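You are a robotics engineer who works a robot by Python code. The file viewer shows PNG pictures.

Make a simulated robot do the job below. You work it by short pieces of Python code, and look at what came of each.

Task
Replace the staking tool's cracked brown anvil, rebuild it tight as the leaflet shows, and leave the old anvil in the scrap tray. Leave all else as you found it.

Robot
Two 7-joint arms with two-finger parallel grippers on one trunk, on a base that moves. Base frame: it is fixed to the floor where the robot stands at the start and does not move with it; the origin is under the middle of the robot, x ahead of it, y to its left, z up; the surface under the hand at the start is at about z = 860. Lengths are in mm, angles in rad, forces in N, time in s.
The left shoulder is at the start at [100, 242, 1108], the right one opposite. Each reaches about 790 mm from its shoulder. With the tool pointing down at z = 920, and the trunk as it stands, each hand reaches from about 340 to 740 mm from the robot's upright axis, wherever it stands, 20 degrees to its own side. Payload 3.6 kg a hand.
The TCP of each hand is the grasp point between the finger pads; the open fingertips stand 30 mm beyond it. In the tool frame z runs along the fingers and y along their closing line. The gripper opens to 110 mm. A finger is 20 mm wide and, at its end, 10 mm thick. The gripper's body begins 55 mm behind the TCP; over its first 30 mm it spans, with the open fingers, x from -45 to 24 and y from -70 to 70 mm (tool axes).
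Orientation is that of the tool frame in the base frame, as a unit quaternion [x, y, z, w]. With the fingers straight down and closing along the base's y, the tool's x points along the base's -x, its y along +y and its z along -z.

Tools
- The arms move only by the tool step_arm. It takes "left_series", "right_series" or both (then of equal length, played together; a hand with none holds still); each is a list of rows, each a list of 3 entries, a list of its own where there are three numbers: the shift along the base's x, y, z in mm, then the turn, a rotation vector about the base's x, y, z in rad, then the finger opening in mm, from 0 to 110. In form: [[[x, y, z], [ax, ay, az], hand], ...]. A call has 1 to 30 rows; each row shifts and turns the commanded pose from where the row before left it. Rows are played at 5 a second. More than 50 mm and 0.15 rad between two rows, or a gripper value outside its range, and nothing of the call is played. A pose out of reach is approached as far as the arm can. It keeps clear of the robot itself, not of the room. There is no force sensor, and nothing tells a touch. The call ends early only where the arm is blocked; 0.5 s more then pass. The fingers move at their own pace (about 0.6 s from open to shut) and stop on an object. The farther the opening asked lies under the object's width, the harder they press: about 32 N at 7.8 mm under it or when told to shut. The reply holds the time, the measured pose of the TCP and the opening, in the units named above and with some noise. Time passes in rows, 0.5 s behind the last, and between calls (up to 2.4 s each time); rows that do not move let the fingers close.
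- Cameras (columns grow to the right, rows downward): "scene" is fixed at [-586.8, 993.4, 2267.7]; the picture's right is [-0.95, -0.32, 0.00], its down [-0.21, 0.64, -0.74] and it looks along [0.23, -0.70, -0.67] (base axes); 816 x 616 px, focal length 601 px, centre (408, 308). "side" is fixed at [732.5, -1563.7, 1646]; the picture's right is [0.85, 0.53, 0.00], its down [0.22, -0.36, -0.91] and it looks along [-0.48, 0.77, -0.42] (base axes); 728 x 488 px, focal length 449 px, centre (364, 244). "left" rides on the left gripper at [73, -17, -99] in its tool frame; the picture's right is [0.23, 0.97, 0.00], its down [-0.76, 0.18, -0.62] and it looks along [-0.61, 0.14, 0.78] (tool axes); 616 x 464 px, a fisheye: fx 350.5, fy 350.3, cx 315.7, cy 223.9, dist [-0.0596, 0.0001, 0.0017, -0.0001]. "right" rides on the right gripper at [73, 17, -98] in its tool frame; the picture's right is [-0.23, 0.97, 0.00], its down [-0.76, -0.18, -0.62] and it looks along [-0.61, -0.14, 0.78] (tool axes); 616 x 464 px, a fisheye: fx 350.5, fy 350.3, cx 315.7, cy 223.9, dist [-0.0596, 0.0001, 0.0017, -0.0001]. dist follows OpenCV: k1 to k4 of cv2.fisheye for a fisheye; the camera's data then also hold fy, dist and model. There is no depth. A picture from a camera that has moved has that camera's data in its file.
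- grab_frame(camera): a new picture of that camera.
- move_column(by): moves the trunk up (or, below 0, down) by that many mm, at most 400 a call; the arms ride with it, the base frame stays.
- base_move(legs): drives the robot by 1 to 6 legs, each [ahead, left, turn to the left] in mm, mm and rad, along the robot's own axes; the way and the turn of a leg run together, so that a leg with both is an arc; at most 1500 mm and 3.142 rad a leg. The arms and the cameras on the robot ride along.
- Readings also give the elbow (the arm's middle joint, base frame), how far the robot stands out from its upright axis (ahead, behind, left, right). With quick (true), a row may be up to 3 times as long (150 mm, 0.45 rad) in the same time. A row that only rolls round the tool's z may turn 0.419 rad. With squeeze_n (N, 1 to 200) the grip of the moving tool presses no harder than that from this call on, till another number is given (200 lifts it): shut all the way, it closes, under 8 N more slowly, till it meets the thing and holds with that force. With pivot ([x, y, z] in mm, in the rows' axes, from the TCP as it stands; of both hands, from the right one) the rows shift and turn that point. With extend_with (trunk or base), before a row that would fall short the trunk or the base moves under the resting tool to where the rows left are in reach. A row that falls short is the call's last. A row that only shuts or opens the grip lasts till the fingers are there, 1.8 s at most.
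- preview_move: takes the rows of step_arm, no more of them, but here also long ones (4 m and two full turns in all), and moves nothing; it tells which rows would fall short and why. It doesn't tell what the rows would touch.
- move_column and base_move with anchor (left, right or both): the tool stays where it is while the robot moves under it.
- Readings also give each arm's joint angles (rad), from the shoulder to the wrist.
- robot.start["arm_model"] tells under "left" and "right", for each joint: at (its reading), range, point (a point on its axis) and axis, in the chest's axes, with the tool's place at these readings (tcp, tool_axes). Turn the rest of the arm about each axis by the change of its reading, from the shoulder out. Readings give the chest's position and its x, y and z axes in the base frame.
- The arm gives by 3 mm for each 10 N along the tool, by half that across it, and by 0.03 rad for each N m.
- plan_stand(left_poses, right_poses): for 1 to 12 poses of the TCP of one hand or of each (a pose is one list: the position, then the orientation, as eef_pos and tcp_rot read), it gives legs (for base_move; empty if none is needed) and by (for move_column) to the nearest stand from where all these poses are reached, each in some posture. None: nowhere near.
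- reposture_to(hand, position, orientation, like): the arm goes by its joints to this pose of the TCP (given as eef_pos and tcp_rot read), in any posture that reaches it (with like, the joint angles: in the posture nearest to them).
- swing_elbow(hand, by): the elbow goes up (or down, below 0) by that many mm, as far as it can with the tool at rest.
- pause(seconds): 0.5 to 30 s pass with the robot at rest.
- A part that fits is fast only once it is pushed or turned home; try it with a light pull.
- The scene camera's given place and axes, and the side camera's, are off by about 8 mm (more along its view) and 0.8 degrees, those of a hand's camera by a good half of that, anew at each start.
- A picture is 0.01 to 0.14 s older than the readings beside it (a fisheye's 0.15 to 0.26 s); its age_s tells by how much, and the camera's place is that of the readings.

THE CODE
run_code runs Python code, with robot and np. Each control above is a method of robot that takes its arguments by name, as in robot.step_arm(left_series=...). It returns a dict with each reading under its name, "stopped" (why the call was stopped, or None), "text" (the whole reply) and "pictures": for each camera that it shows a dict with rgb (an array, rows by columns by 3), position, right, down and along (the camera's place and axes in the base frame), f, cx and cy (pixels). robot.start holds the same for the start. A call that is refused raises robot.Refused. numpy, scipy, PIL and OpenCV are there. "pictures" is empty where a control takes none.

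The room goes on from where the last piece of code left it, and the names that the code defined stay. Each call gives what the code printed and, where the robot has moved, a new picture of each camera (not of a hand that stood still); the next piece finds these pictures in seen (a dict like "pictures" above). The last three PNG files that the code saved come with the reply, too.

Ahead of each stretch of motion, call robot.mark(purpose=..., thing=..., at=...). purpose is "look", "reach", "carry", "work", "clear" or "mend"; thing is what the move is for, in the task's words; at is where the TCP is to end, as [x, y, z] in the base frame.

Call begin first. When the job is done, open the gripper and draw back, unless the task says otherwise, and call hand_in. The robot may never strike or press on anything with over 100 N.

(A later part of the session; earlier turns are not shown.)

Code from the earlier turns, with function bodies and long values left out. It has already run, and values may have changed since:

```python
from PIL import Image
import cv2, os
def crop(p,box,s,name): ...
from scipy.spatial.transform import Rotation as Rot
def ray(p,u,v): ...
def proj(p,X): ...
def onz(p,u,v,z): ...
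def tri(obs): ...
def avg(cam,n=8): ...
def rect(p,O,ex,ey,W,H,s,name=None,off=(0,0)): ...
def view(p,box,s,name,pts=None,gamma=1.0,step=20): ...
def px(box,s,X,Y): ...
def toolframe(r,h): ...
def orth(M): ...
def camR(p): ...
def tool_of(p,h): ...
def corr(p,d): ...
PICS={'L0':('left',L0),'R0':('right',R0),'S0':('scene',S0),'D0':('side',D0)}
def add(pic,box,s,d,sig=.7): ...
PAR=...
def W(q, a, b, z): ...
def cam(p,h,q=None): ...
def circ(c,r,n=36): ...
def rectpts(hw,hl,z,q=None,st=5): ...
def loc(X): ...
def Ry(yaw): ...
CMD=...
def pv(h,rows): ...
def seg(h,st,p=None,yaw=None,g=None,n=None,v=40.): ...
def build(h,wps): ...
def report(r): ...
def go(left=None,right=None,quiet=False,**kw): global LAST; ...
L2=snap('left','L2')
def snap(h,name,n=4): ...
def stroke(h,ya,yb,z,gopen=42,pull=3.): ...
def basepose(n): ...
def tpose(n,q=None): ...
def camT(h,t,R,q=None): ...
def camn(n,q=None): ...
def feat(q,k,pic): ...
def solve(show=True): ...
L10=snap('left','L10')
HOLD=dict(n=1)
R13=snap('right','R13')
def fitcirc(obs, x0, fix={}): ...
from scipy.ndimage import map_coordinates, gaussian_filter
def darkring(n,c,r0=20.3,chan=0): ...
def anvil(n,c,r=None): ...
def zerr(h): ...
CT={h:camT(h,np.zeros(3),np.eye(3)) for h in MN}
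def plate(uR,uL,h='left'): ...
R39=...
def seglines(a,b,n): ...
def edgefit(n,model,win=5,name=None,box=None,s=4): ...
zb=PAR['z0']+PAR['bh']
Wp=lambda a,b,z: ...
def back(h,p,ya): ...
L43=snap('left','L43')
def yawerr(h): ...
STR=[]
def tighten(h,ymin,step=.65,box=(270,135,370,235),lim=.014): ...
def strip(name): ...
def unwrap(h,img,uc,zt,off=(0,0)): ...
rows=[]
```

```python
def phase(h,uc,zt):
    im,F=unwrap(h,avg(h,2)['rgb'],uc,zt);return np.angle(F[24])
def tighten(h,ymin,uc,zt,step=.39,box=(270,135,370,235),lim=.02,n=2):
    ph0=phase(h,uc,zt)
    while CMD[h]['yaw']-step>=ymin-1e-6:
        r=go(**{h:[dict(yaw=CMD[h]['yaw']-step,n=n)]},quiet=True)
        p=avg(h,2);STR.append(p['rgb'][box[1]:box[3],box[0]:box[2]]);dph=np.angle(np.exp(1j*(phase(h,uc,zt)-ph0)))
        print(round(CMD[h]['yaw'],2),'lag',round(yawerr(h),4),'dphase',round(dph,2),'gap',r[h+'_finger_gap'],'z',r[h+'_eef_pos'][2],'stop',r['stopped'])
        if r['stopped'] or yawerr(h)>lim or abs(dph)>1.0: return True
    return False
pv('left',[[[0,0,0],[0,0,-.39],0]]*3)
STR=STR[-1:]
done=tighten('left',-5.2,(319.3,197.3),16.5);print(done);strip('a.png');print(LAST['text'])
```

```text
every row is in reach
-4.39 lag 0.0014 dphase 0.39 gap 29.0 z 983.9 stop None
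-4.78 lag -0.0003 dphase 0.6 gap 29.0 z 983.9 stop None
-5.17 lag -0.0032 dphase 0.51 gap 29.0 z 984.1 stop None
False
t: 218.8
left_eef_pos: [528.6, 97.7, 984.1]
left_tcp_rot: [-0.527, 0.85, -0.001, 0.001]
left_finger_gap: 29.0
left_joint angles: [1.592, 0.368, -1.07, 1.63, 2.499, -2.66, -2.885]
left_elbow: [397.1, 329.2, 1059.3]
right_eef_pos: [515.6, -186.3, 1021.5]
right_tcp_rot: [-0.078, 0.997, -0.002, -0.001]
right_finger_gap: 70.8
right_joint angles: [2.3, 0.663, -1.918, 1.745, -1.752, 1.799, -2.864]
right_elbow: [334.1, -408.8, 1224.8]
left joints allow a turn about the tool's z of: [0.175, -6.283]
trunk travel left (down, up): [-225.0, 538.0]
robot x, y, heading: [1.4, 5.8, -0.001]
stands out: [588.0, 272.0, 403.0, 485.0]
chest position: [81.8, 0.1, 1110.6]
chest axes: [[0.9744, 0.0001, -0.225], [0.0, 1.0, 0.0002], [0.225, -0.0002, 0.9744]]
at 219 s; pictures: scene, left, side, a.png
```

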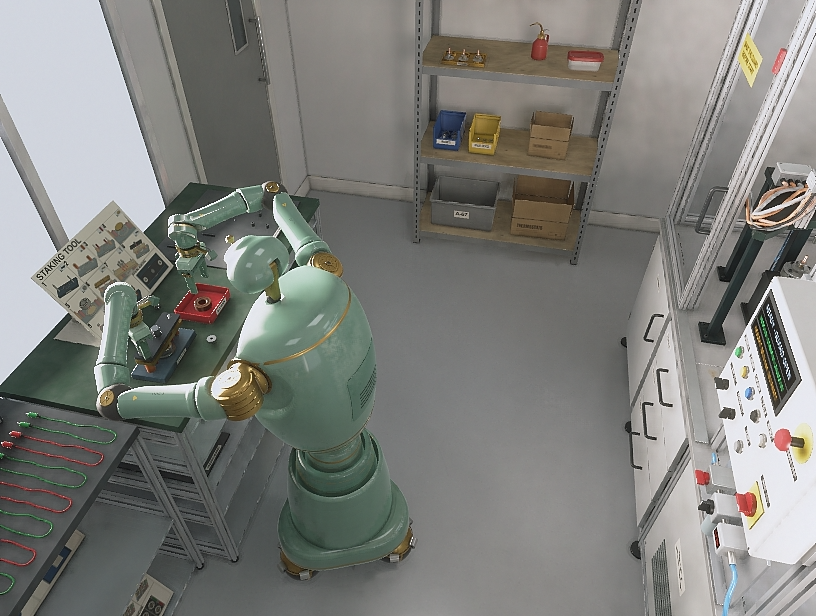

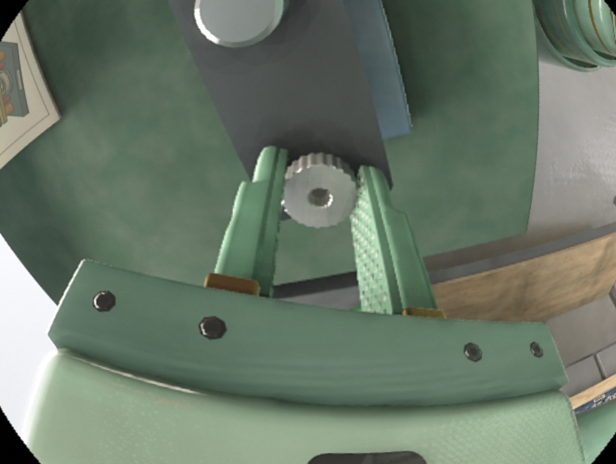

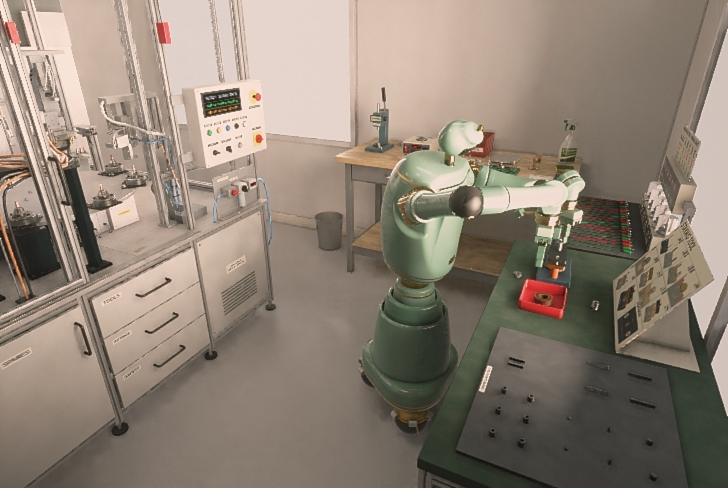

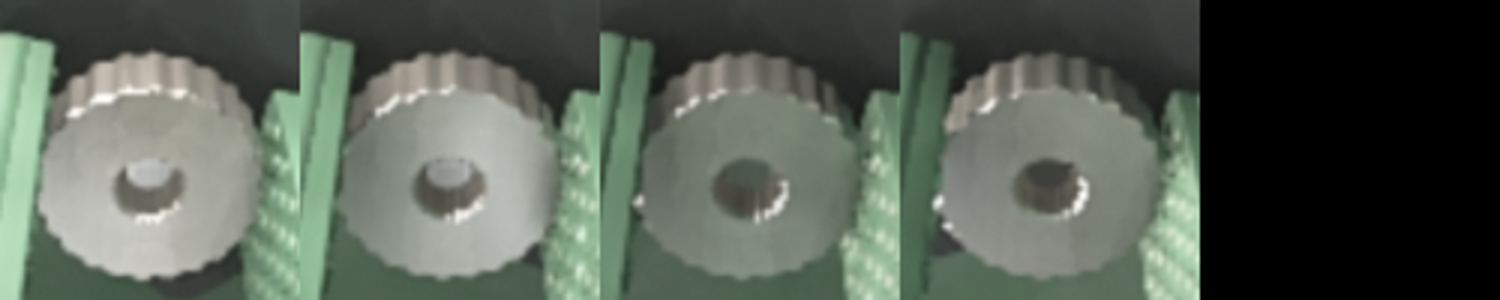

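```python
back('left',[528.4,97.1,984.0],-1.3)
r=go(left=[dict(g=0)]);p=avg('left',3);STR=[p['rgb'][135:235,270:370]]
def holec(h,img,guess):
    g=img.astype(float).mean(-1);u,v=map(int,np.round(guess));sub=g[v-14:v+15,u-16:u+17];m=np.median(np.r_[sub[0],sub[-1],sub[:,0],sub[:,-1]])
    w=(np.abs(sub-m)>.2*m).astype(np.uint8);ys,xs=np.nonzero(w);return (u-16+(xs.min()+xs.max())/2,v-14+(ys.min()+ys.max())/2)
uc=holec('left',p['rgb'],(319,195));print(uc)
done=tighten('left',-4.5,uc,17.3);print(done);strip('a.png')
```

```text
left cmd [528.4  97.1 984. ] -1.3 err [-0.6  1.6 -0.1] [ 0.003 -0.002  0.006] gap 28.2 j [2.189, 0.419, -1.892, 1.628, 2.431, -1.686, 0.34]
right cmd [ 515. -185. 1020.] 0.15 err [ 0.7 -0.   1.3] [-0.004  0.002  0.006] gap 70.8 j [2.3, 0.663, -1.918, 1.744, -1.752, 1.798, -2.864]
t 222.6 stopped None chest [82.0, 0.1, 1111.1]
(np.float64(320.0), np.float64(195.0))
-1.69 lag 0.006 dphase 0.16 gap 28.2 z 983.9 stop None
-2.08 lag 0.0045 dphase 0.28 gap 28.2 z 983.8 stop None
-2.47 lag 0.001 dphase -0.05 gap 28.2 z 983.7 stop None
-2.86 lag 0.0115 dphase 0.43 gap 28.2 z 983.6 stop None
-3.25 lag 0.0064 dphase 0.03 gap 28.2 z 983.6 stop None
-3.64 lag 0.0036 dphase 0.16 gap 28.2 z 983.5 stop None
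-4.03 lag 0.0085 dphase 0.34 gap 28.2 z 983.4 stop None
-4.42 lag 0.0058 dphase 0.19 gap 28.2 z 983.5 stop None
False
at 229 s; pictures: scene, left, side, a.png
```

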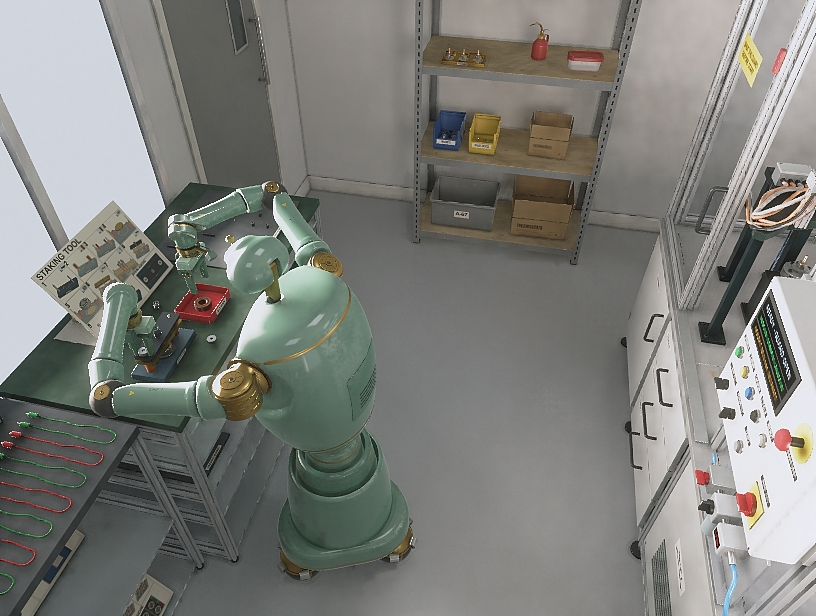

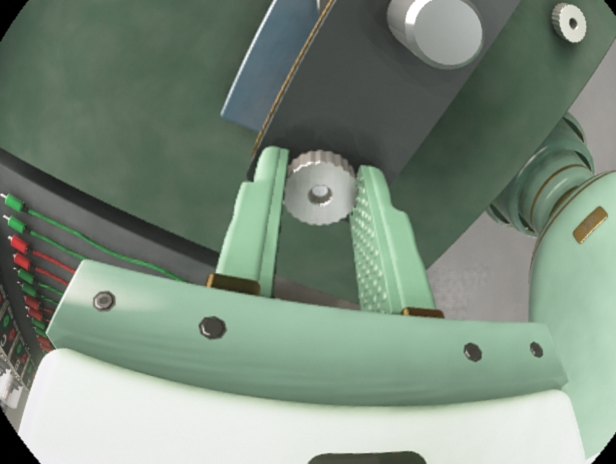

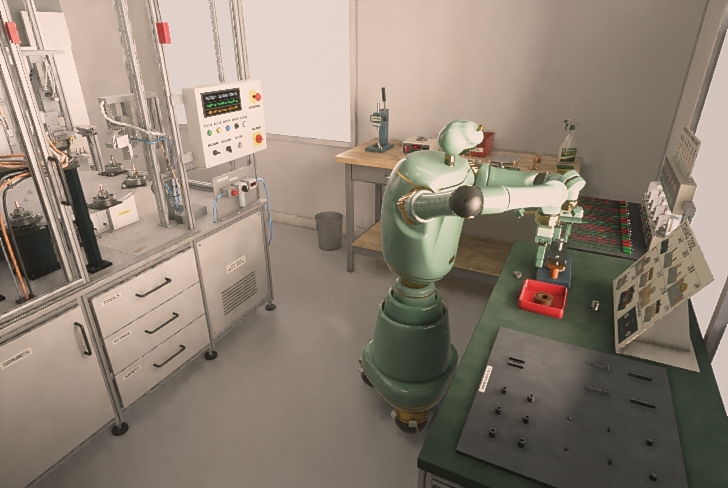

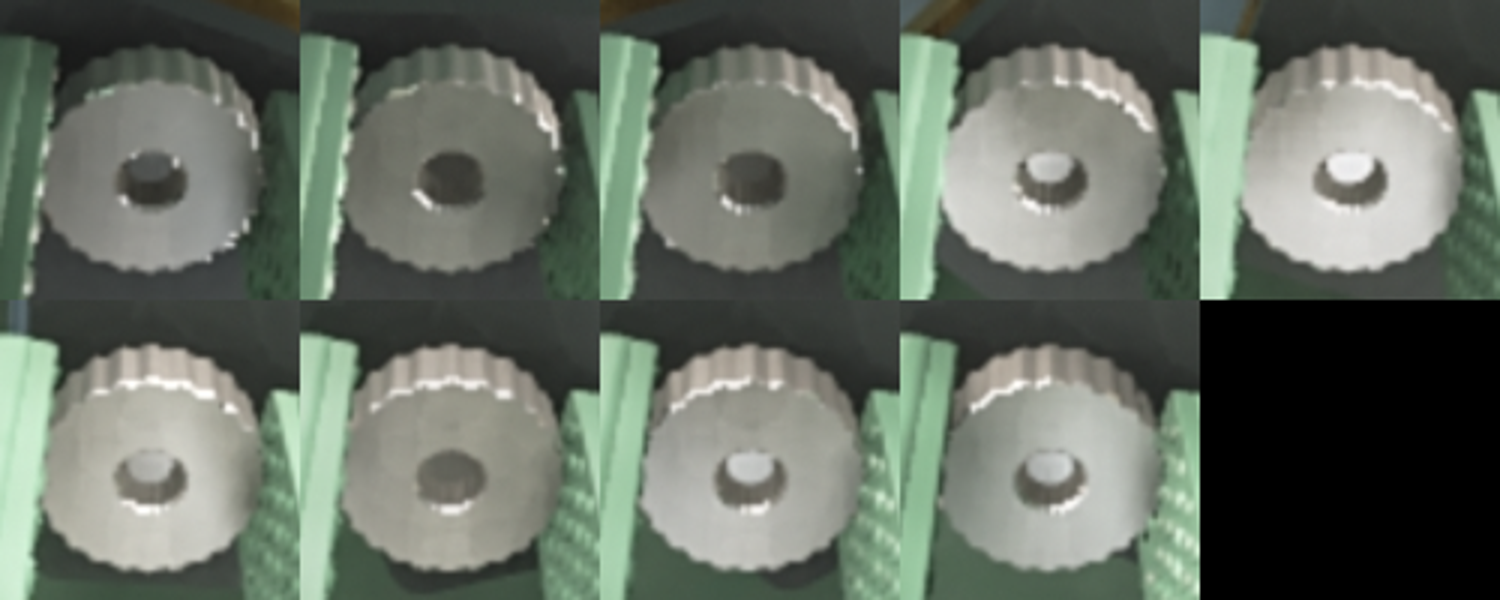

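```python
L44=snap('left','L44',8);R44=snap('right','R44',8)
Image.fromarray(np.hstack([R40['rgb'][110:230,456:616] if 'R40' in globals() else R39['rgb'][110:230,456:616],R44['rgb'][110:230,456:616]])).resize((1600,600),Image.BICUBIC).save('a.png')
Image.fromarray(np.hstack([L2['rgb'][140:230,275:365],L44['rgb'][140:230,275:365]])).resize((1620,810),Image.BICUBIC).save('b.png')
```

```text
L44 tool [528.48  96.66 983.29] d [ 0.08 -0.44 -0.71] [-0.0009 -0.0013  0.0068]
R44 tool [ 513.92 -185.47 1021.44] d [-1.08 -0.47  1.44] [-0.0033  0.0011  0.0089]
at 229 s; pictures: a.png, b.png
```

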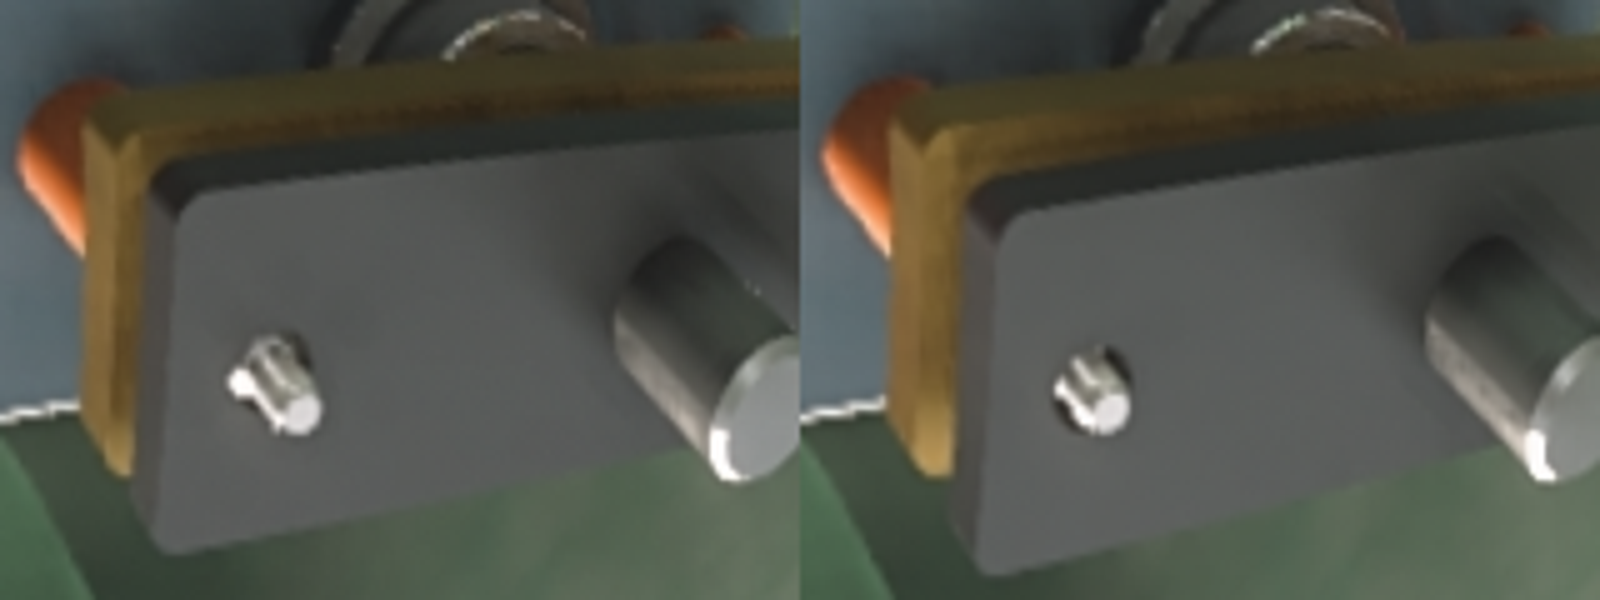

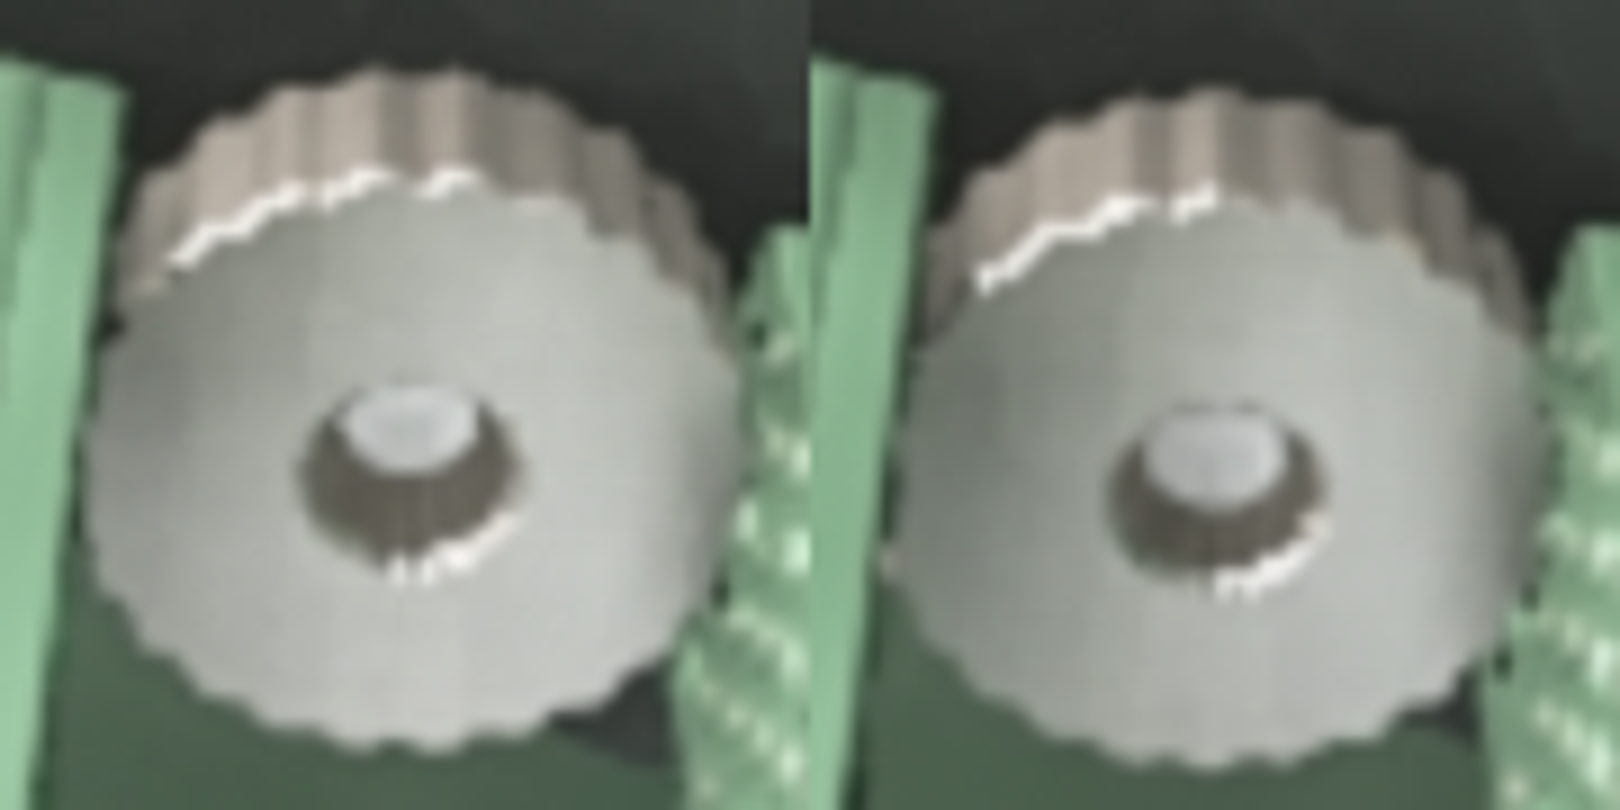

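```python
def edgez(n,a,bs,z0,win=9):
    # height of an edge lying in the upright plane a=const, along b
    C=camn(n);img=gaussian_filter(PICS[n][1]['rgb'].astype(float),(.6,.6,0));out=[]
    for b in bs:
        zz=z0(b) if callable(z0) else z0
        zs=np.arange(zz-win,zz+win,.1);uv=proj(C,np.array([Wp(a,b,z) for z in zs]))
        v=np.stack([map_coordinates(img[...,c],[uv[:,1],uv[:,0]],order=2,mode='nearest') for c in range(3)],-1)
        g=np.gradient(v[:,2]);out.append(zs[g.argmax()])
    return np.array(out)
def tilt(n,z0=951,win=7,bs=np.arange(-85,21,5.)):
    z=edgez(n,-29,bs,z0,win);k=np.polyfit(bs,z,1);ok=np.abs(z-np.polyval(k,bs))<1;k=np.polyfit(bs[ok],z[ok],1)
    print(n,'slope',k[0].round(4),'z at b=-78,0,78:',np.polyval(k,[-78,0,78]).round(2),'n',ok.sum());return k
for n in('R15','R16','R36','R39','R44'): tilt(n)
```

```text
R15 slope -0.0052 z at b=-78,0,78: [951.39 950.99 950.59] n 22
R16 slope -0.0039 z at b=-78,0,78: [951.39 951.09 950.79] n 22
R36 slope 0.0104 z at b=-78,0,78: [950.71 951.53 952.34] n 22
R39 slope 0.0096 z at b=-78,0,78: [951.15 951.9  952.64] n 22
R44 slope -0.0502 z at b=-78,0,78: [953.56 949.64 945.73] n 22
at 229 s; pictures: none, as the robot has not moved
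```

```python
def edgeline(n,a,z0,win,sel,bs=np.arange(-85,21,5.)):
    C=camn(n);img=gaussian_filter(PICS[n][1]['rgb'].astype(float),(.6,.6,0));out=[]
    for b in bs:
        zs=np.arange(z0-win,z0+win,.1);uv=proj(C,np.array([Wp(a,b,z) for z in zs]))
        v=np.stack([map_coordinates(img[...,c],[uv[:,1],uv[:,0]],order=2,mode='nearest') for c in range(3)],-1)
        out.append(zs[np.gradient(v@np.array(sel)).argmax()])
    z=np.array(out);k=np.polyfit(bs,z,1)
    for i in range(3): ok=np.abs(z-np.polyval(k,bs))<max(.6,np.percentile(np.abs(z-np.polyval(k,bs)),75));k=np.polyfit(bs[ok],z[ok],1)
    return k
def reltilt(n):
    k1=edgeline(n,-29,951,7,[0,0,1]);k2=edgeline(n,-29,919,6,[1,0,-1]);k=k1-k2
    print(n,'rel slope',k[0].round(4),'top over guide bottom at b=-78,0,78',np.polyval(k,[-78,0,78]).round(2),' guide',k2.round(3));return k
for n in('R15','R16','R36','R39','R44'): reltilt(n)
```

```text
R15 rel slope -0.0032 top over guide bottom at b=-78,0,78 [31.81 31.56 31.31]  guide [-5.00000e-03  9.19218e+02]
R16 rel slope 0.0012 top over guide bottom at b=-78,0,78 [32.16 32.25 32.34]  guide [-7.00000e-03  9.18779e+02]
R36 rel slope 0.0191 top over guide bottom at b=-78,0,78 [30.3  31.79 33.27]  guide [-9.00000e-03  9.19752e+02]
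R39 rel slope 0.0145 top over guide bottom at b=-78,0,78 [30.71 31.84 32.97]  guide [-5.0000e-03  9.2006e+02]
R44 rel slope -0.0336 top over guide bottom at b=-78,0,78 [35.93 33.31 30.69]  guide [-1.70000e-02  9.16337e+02]
at 229 s; pictures: none, as the robot has not moved
```

```python
robot.mark(purpose='mend',thing='left thumb nut',at=[528,97,985])
r=go(left=[dict(p=[528.4,97.1,984.8],yaw=-4.3),dict(yaw=1.2),HOLD])
L45=snap('left','L45',4);R45=snap('right','R45',8);reltilt('R45')
Image.fromarray(np.hstack([R39['rgb'][130:230,466:566],R44['rgb'][130:230,466:566],R45['rgb'][130:230,466:566]])).resize((1800,600),Image.BICUBIC).save('a.png')
```

```text
left cmd [528.4  97.1 984.8] 1.2 err [-0.7  1.6 -1.4] [-0.001  0.002  0.008] gap 28.1 j [2.41, 0.314, -2.203, 1.625, 2.578, -1.414, 2.616]
right cmd [ 515. -185. 1020.] 0.15 err [-0.6 -0.8 -0.6] [-0.004  0.002  0.006] gap 70.8 j [2.306, 0.663, -1.916, 1.745, -1.751, 1.803, -2.866]
t 232.3 stopped None chest [82.1, 0.5, 1110.3]
L45 tool [527.16  95.26 984.67] d [-1.24 -1.84 -0.13] [-0.0002  0.0013  0.0105]
R45 tool [ 513.72 -185.49 1021.44] d [-1.28 -0.49  1.44] [-0.0034  0.001   0.0087]
R45 rel slope 0.0105 top over guide bottom at b=-78,0,78 [31.34 32.16 32.98]  guide [-1.40000e-02  9.16262e+02]
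at 232 s; pictures: scene, left, side, a.png
```

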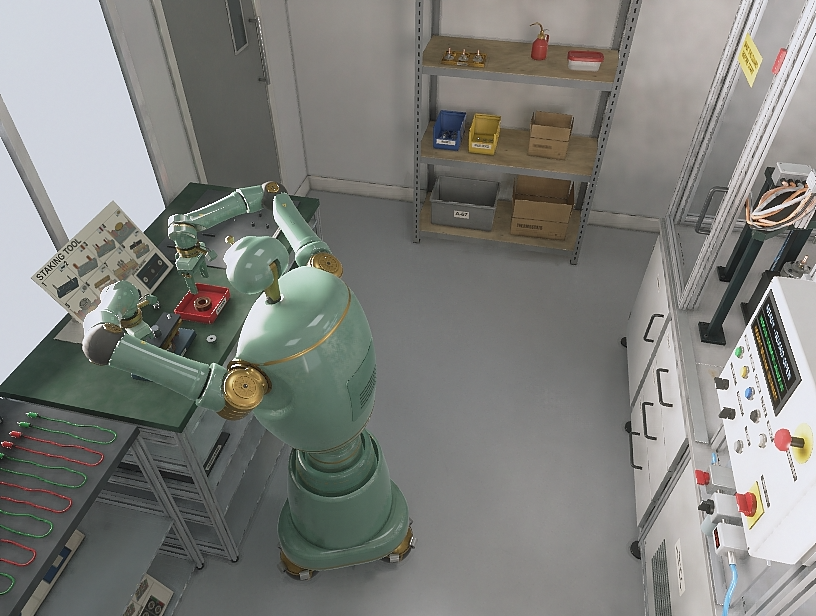

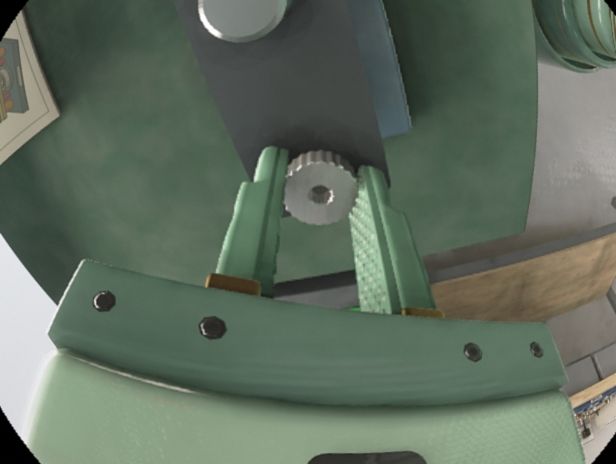

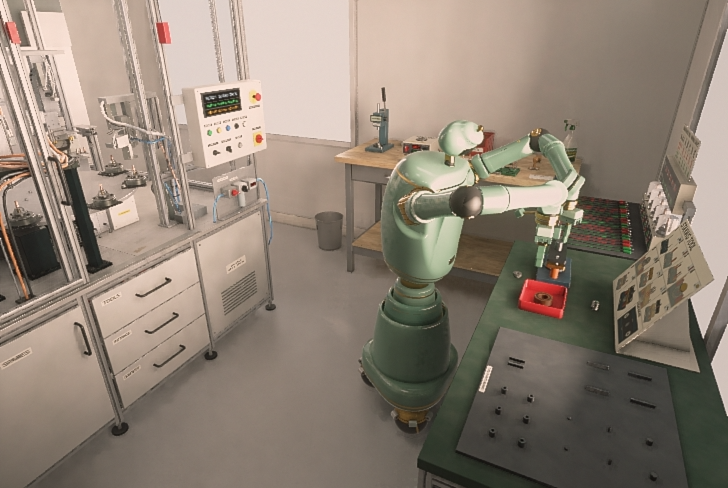

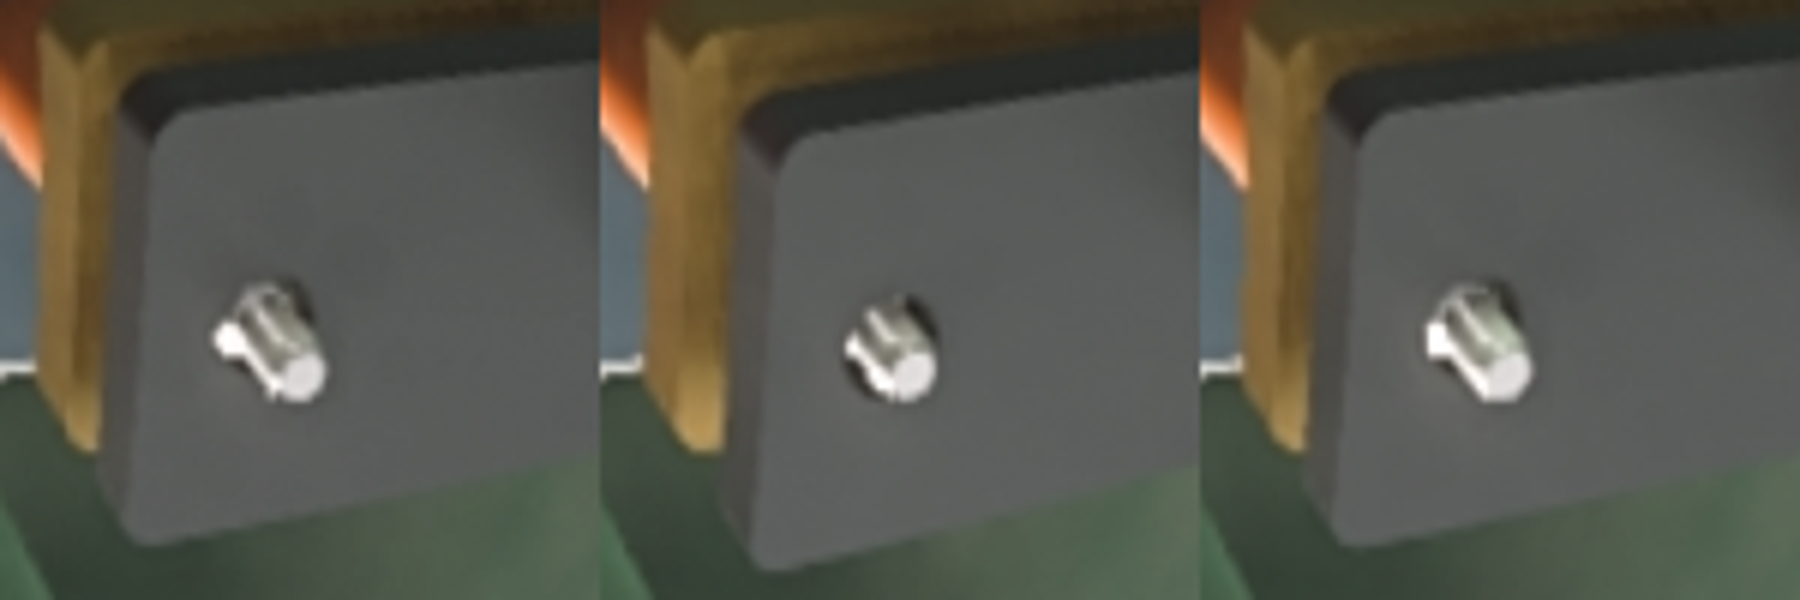

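```python
robot.mark(purpose='clear',thing='left thumb nut',at=[480,185,1030])
r=go(left=[dict(g=46),dict(p=[528,99,1012],n=2),dict(p=[480,185,1030],yaw=.147)],quiet=True)
robot.mark(purpose='reach',thing='right thumb nut',at=[435,-80,892])
r=go(right=[dict(p=[455,-115,1000],yaw=.25,g=55,n=3),dict(p=[436,-81,950],yaw=.3,g=46,n=2),dict(p=[435,-80,925],n=2),HOLD])
R46=snap('right','R46');L46=snap('left','L46')
view(R46,(200,70,420,280),4,'a.png',gamma=.8)
Image.fromarray(np.hstack([L10['rgb'][30:220,0:240],L46['rgb'][30:220,0:240]])).resize((1680,665),Image.BICUBIC).save('b.png')
```

```text
left cmd [ 480.  185. 1030.] 0.147 err [-2.6  1.5  0.1] [-0.002 -0.    -0.001] gap 46.5 j [2.409, 0.712, -1.974, 1.897, 2.545, -1.747, 1.751]
right cmd [435. -80. 925.] 0.3 err [ 0.5 -1.4  1. ] [-0.002 -0.     0.003] gap 45.6 j [2.093, 0.469, -1.862, 2.014, -1.862, 1.58, -2.429]
t 237.9 stopped None chest [81.8, 0.5, 1110.4]
R46 tool [434.19 -82.09 925.34] d [-0.81 -2.09  0.34] [-0.0026  0.0007  0.0044]
L46 tool [ 476.78  185.44 1028.9 ] d [-3.22  0.44 -1.1 ] [-0.0014 -0.0005 -0.0004]
at 238 s; pictures: scene, right, left, side, a.png, b.png
```

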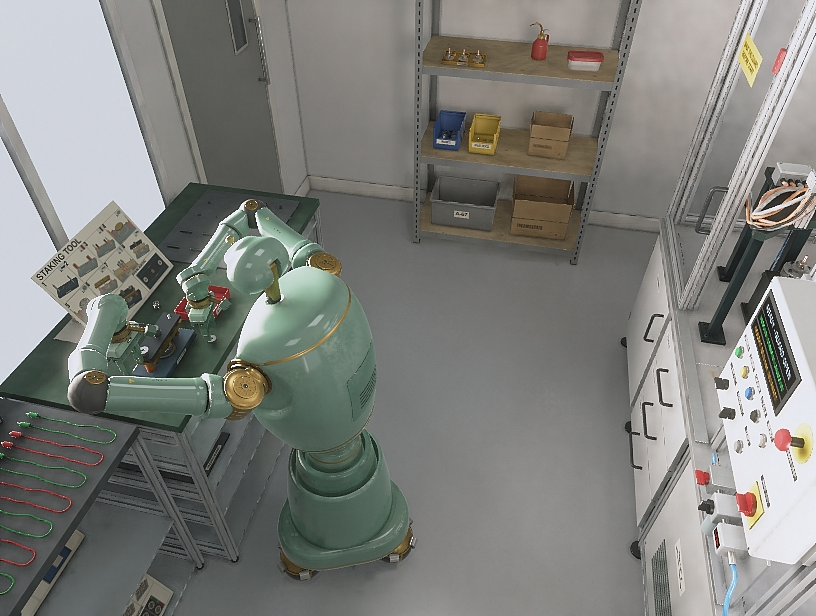

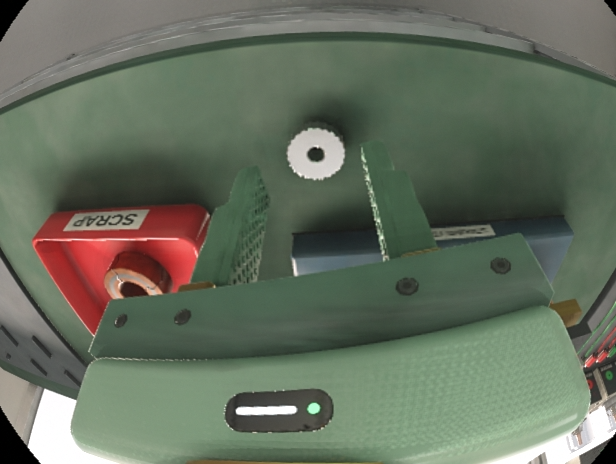

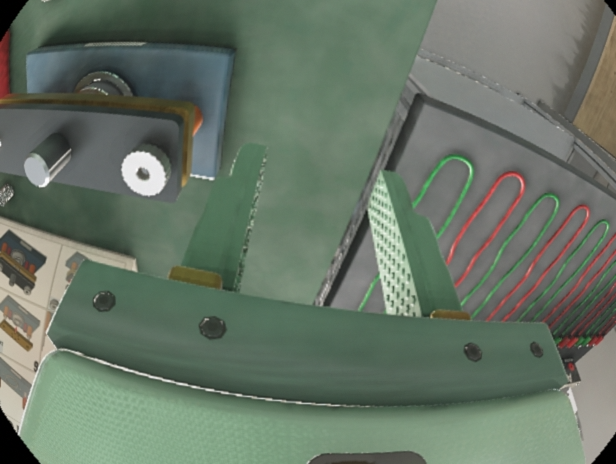

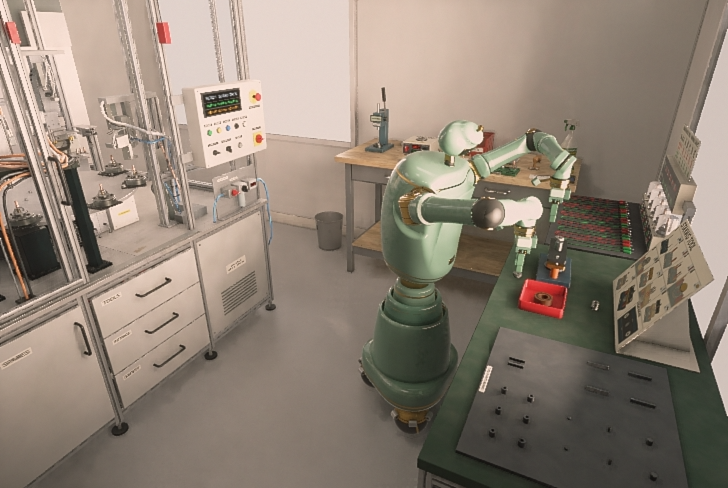

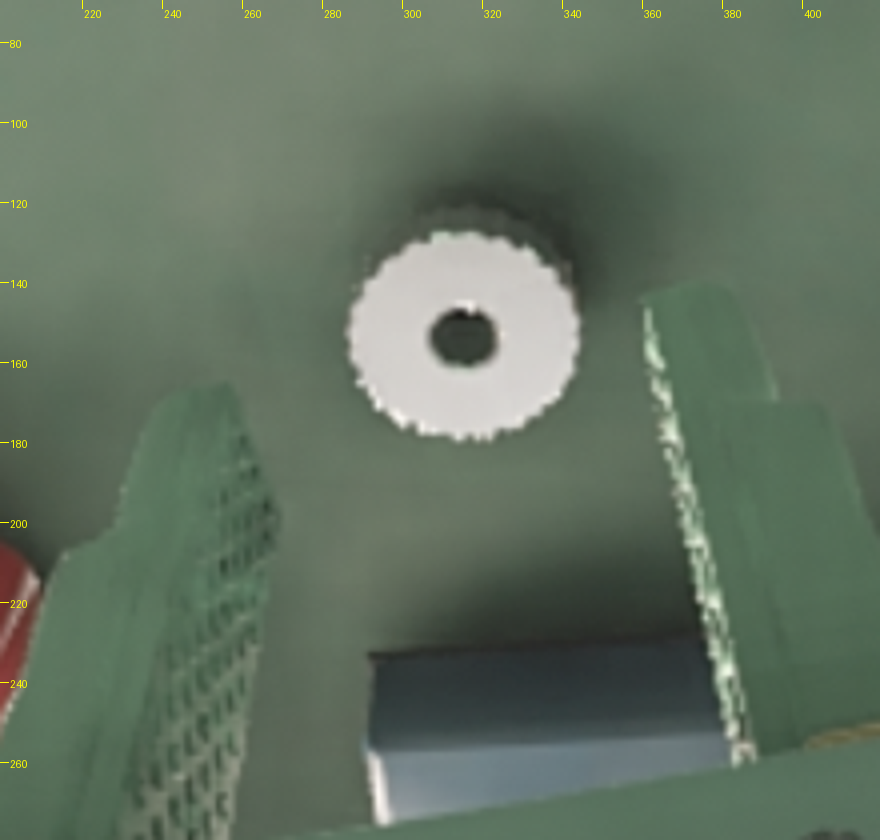

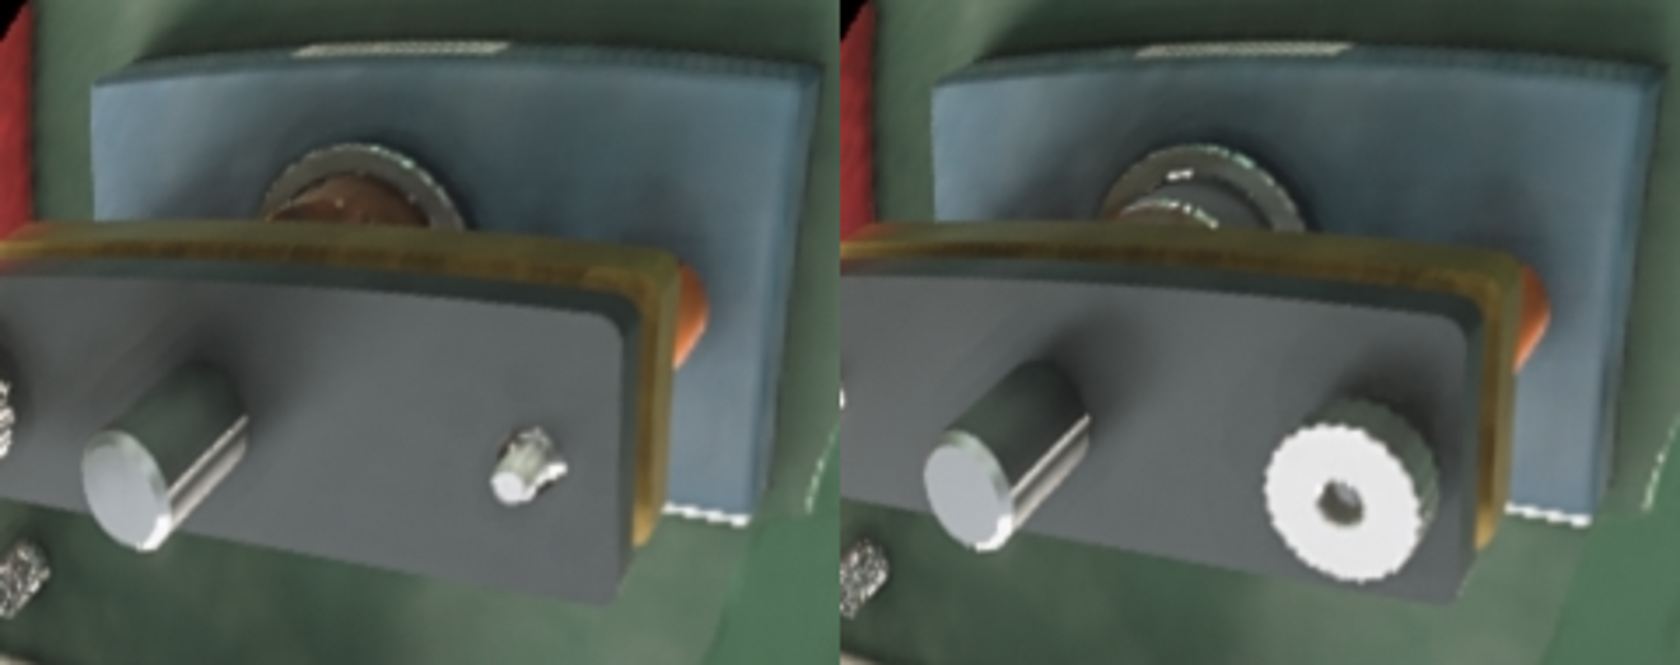

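```python
a=onz(CT['right'],*px((200,90),4,457,403),17.5);b=onz(CT['right'],*px((200,70),4,464,337),17.5+32.7);print(a,b)
d=Ry(.3)@(b-a);print(d)
tg=CMD['right']['p']+d*[.7,.7,1];tg[2]=892.8
r=go(right=[dict(p=tg,g=42,n=3),dict(g=0)])
R47=snap('right','R47')
if 27<r['right_finger_gap']<31:
    robot.mark(purpose='carry',thing='right thumb nut',at=[551,-56,990])
    r=go(right=[dict(p=[tg[0],tg[1],920],n=2),dict(p=[448,-78,975],n=2),dict(p=[495,-68,1012],n=2),dict(p=[546,-57,1012],n=2),dict(p=[551.1,-55.7,1003],n=2),HOLD,HOLD])
    R48=snap('right','R48')
    pts=np.vstack([circ(W(PAR,0,-PAR['d'],950.5),6.5,16),rectpts(29,94,950.5),circ(W(PAR,0,0,981),10),circ(W(PAR,0,PAR['d'],966),15),rectpts(PAR['bw'],PAR['bl'],PAR['z0']+PAR['bh'])])
    view(R48,(220,10,616,250),4,'a.png',proj(camn('R48'),pts),gamma=.7);view(R13,(220,10,616,250),4,'b.png',proj(camn('R13'),pts),gamma=.7)
```

```text
[-1.50483098  0.11332893 17.5       ] [-1.0291315   1.12199494 50.2       ]
[ -0.75253426   0.82303664 -32.7       ]
left cmd [ 480.  185. 1030.] 0.147 err [-2.6  1.5  0.1] [-0.002 -0.    -0.001] gap 46.5 j [2.409, 0.712, -1.974, 1.897, 2.545, -1.747, 1.751]
right cmd [434.5 -79.4 892.8] 0.3 err [-0.2 -0.2 -0.2] [-0.005  0.005  0.007] gap 28.9 j [2.03, 0.454, -1.899, 2.007, -1.916, 1.529, -2.391]
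t 239.4 stopped None chest [81.8, 0.5, 1110.3]
R47 tool [435.26 -81.53 892.87] d [ 0.78 -2.11  0.07] [-0.0043  0.0041  0.0047]
left cmd [ 480.  185. 1030.] 0.147 err [-2.6  1.5  0.2] [-0.002 -0.    -0.001] gap 46.5 j [2.41, 0.712, -1.974, 1.897, 2.545, -1.747, 1.751]
right cmd [ 551.1  -55.7 1003. ] 0.3 err [-0.5 -1.7  1.1] [0.    0.    0.005] gap 28.9 j [2.189, 0.265, -1.862, 1.415, -1.712, 1.758, -2.916]
t 241.9 stopped None chest [81.7, 0.4, 1110.4]
R48 tool [ 550.06  -58.01 1003.34] d [-1.04 -2.31  0.34] [0.0002 0.0021 0.0032]
at 242 s; pictures: scene, right, side, a.png, b.png
```

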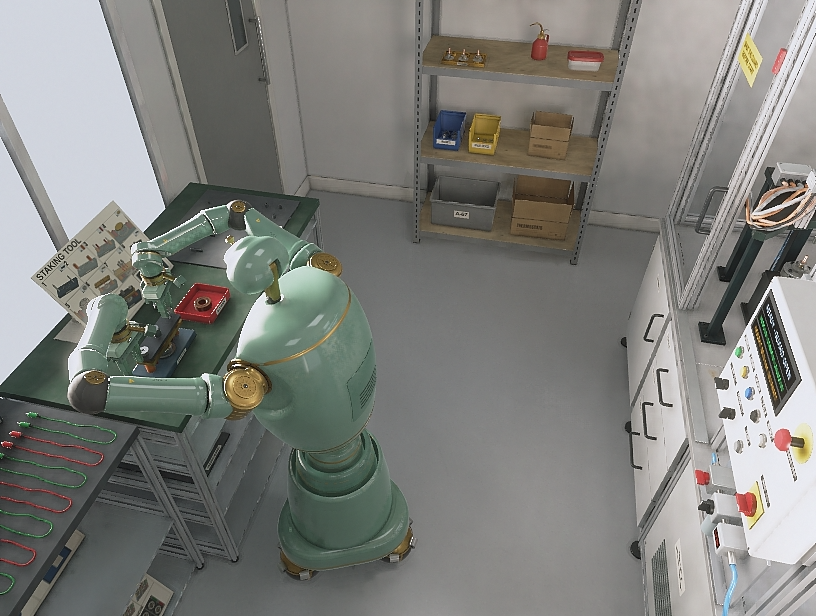

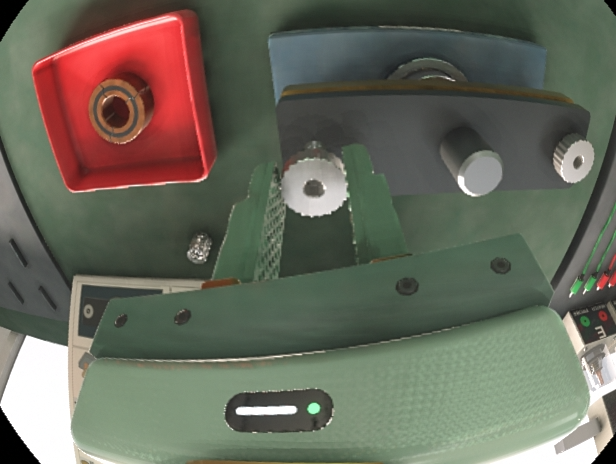

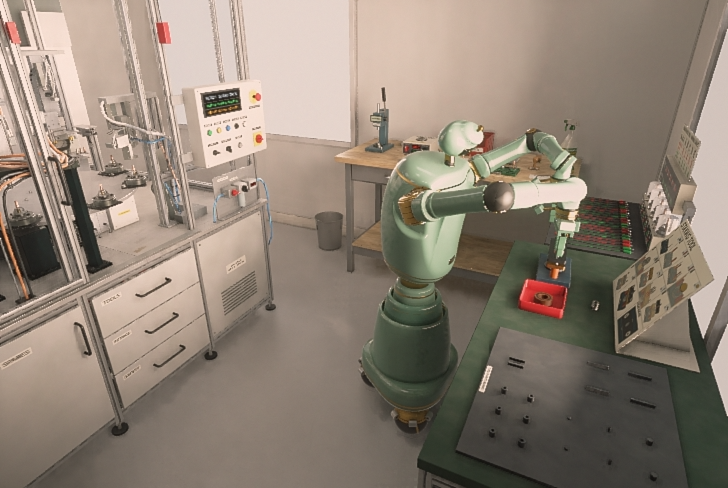

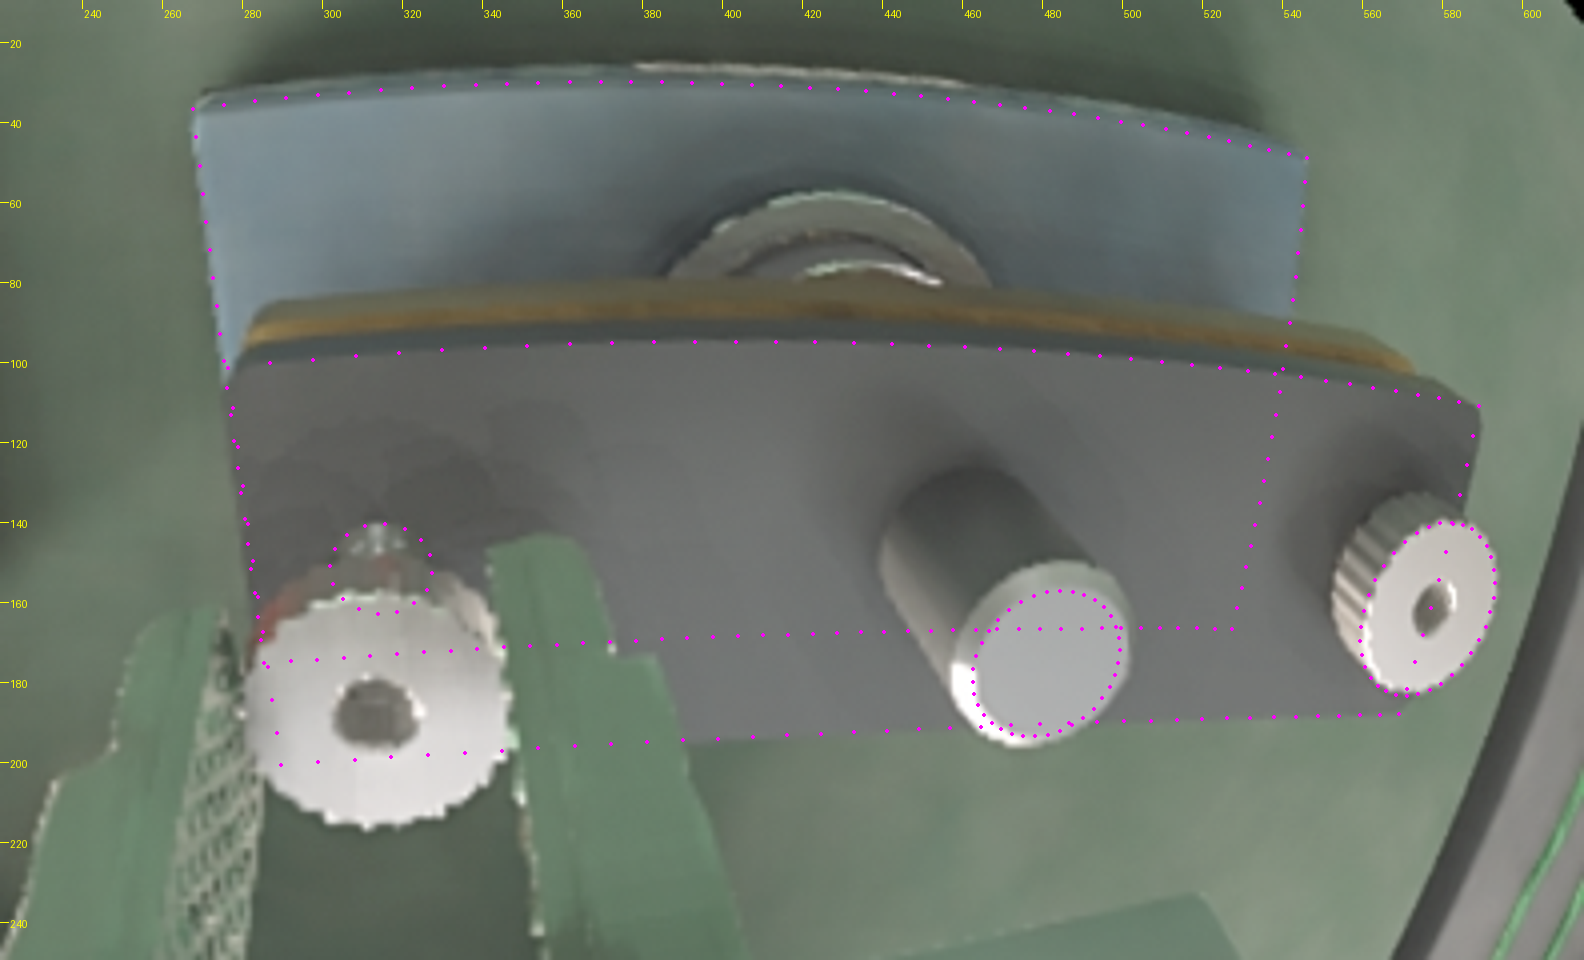

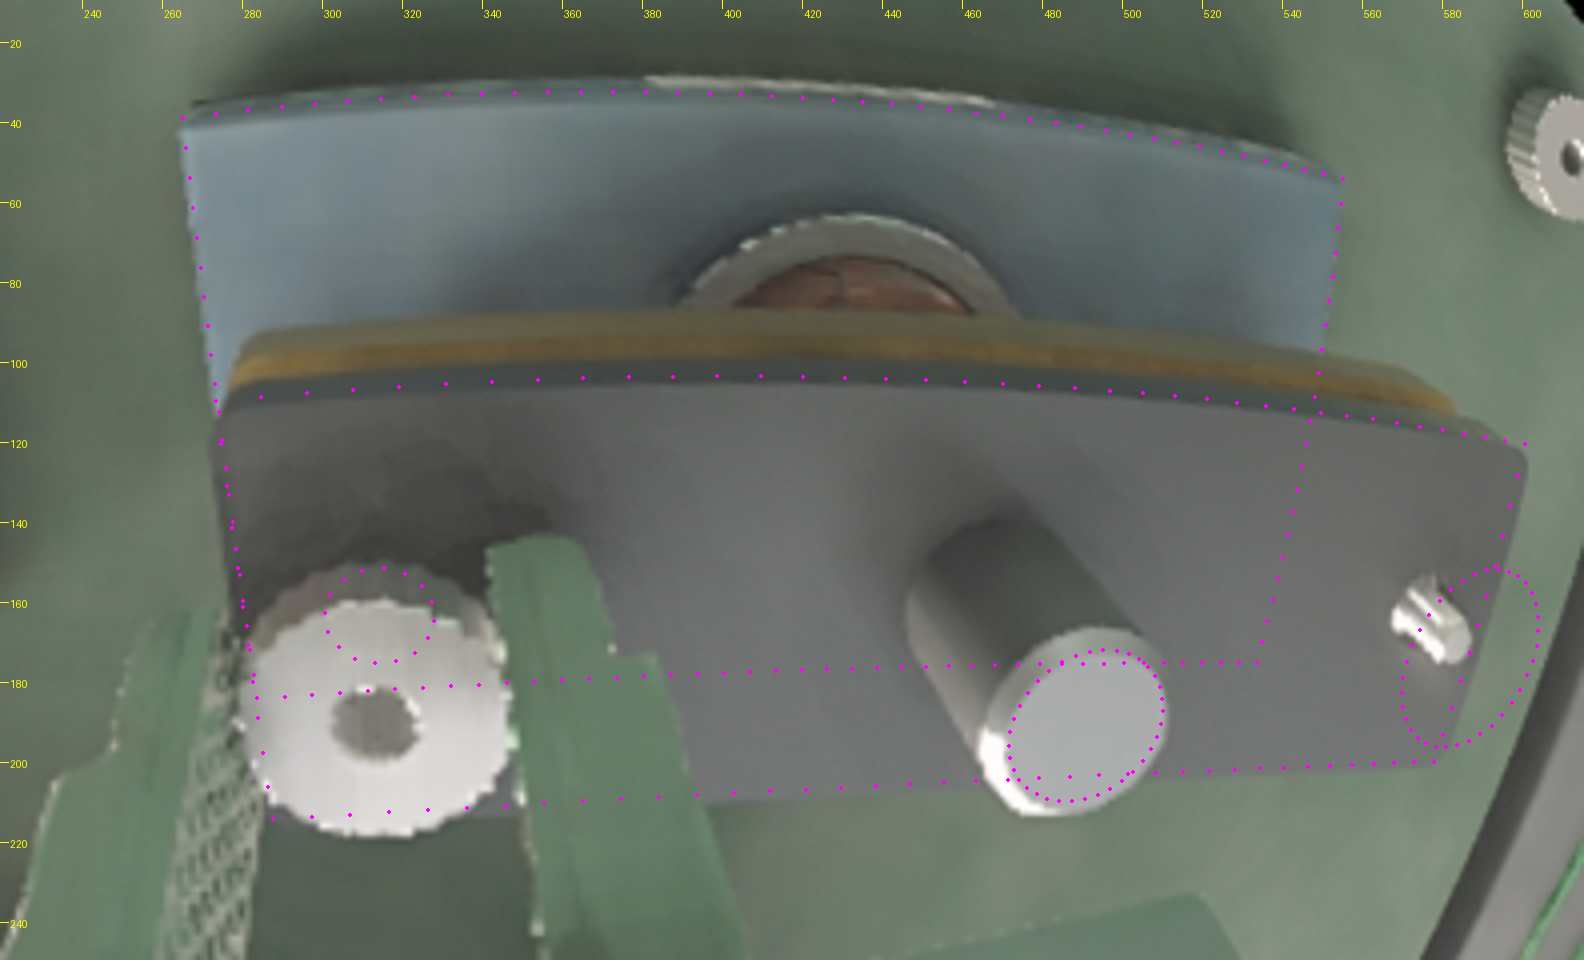

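```python
mR=seglines(Wp(-29,-80,950.5),Wp(-29,80,950.5),25)+seglines(Wp(29,-35,950.5),Wp(29,-15,950.5),6)+seglines(Wp(29,20,950.5),Wp(29,55,950.5),8)+seglines(Wp(-48,-PAR['bl'],zb),Wp(-5,-PAR['bl'],zb),10)+seglines(Wp(-48,PAR['bl'],zb),Wp(-5,PAR['bl'],zb),10)+seglines(Wp(-20,-94,950.5),Wp(5,-94,950.5),6)
res={}
for n,u,zt in(('R13',(377,724),17.5),('R48',(377,714),18)):
    t,R=edgefit(n,mR,win=3);s=R.T@(Wp(0,-PAR['d'],961)-t);nu=onz(CT['right'],*px((220,10),4,*u),zt);print('  stud',s.round(2),'nut',nu.round(2),t.round(1));res[n]=(s-nu)[:2]
d=Ry(.3)@np.r_[res['R48']-res['R13'],0];print(d, Ry(.3)@np.r_[res['R48'],0])
```

```text
R13 d [-0.77  1.04 -0.96] [-0.002   0.0003 -0.0018] n 62 rms px 0.45
  stud [-1.73 -0.69 29.03] nut [-1.63  0.08 17.5 ] [549.6 -56.4 990. ]
R48 d [ 0.36  0.85 -1.13] [-0.0017  0.0006 -0.0014] n 64 rms px 0.49
  stud [-0.83  0.06 41.59] nut [-0.72  0.3  18.  ] [ 550.7  -56.9 1002.6]
[-0.15353356  0.5197221   0.        ] [ 0.17885391 -0.19252639  0.        ]
at 242 s; pictures: none, as the robot has not moved
```

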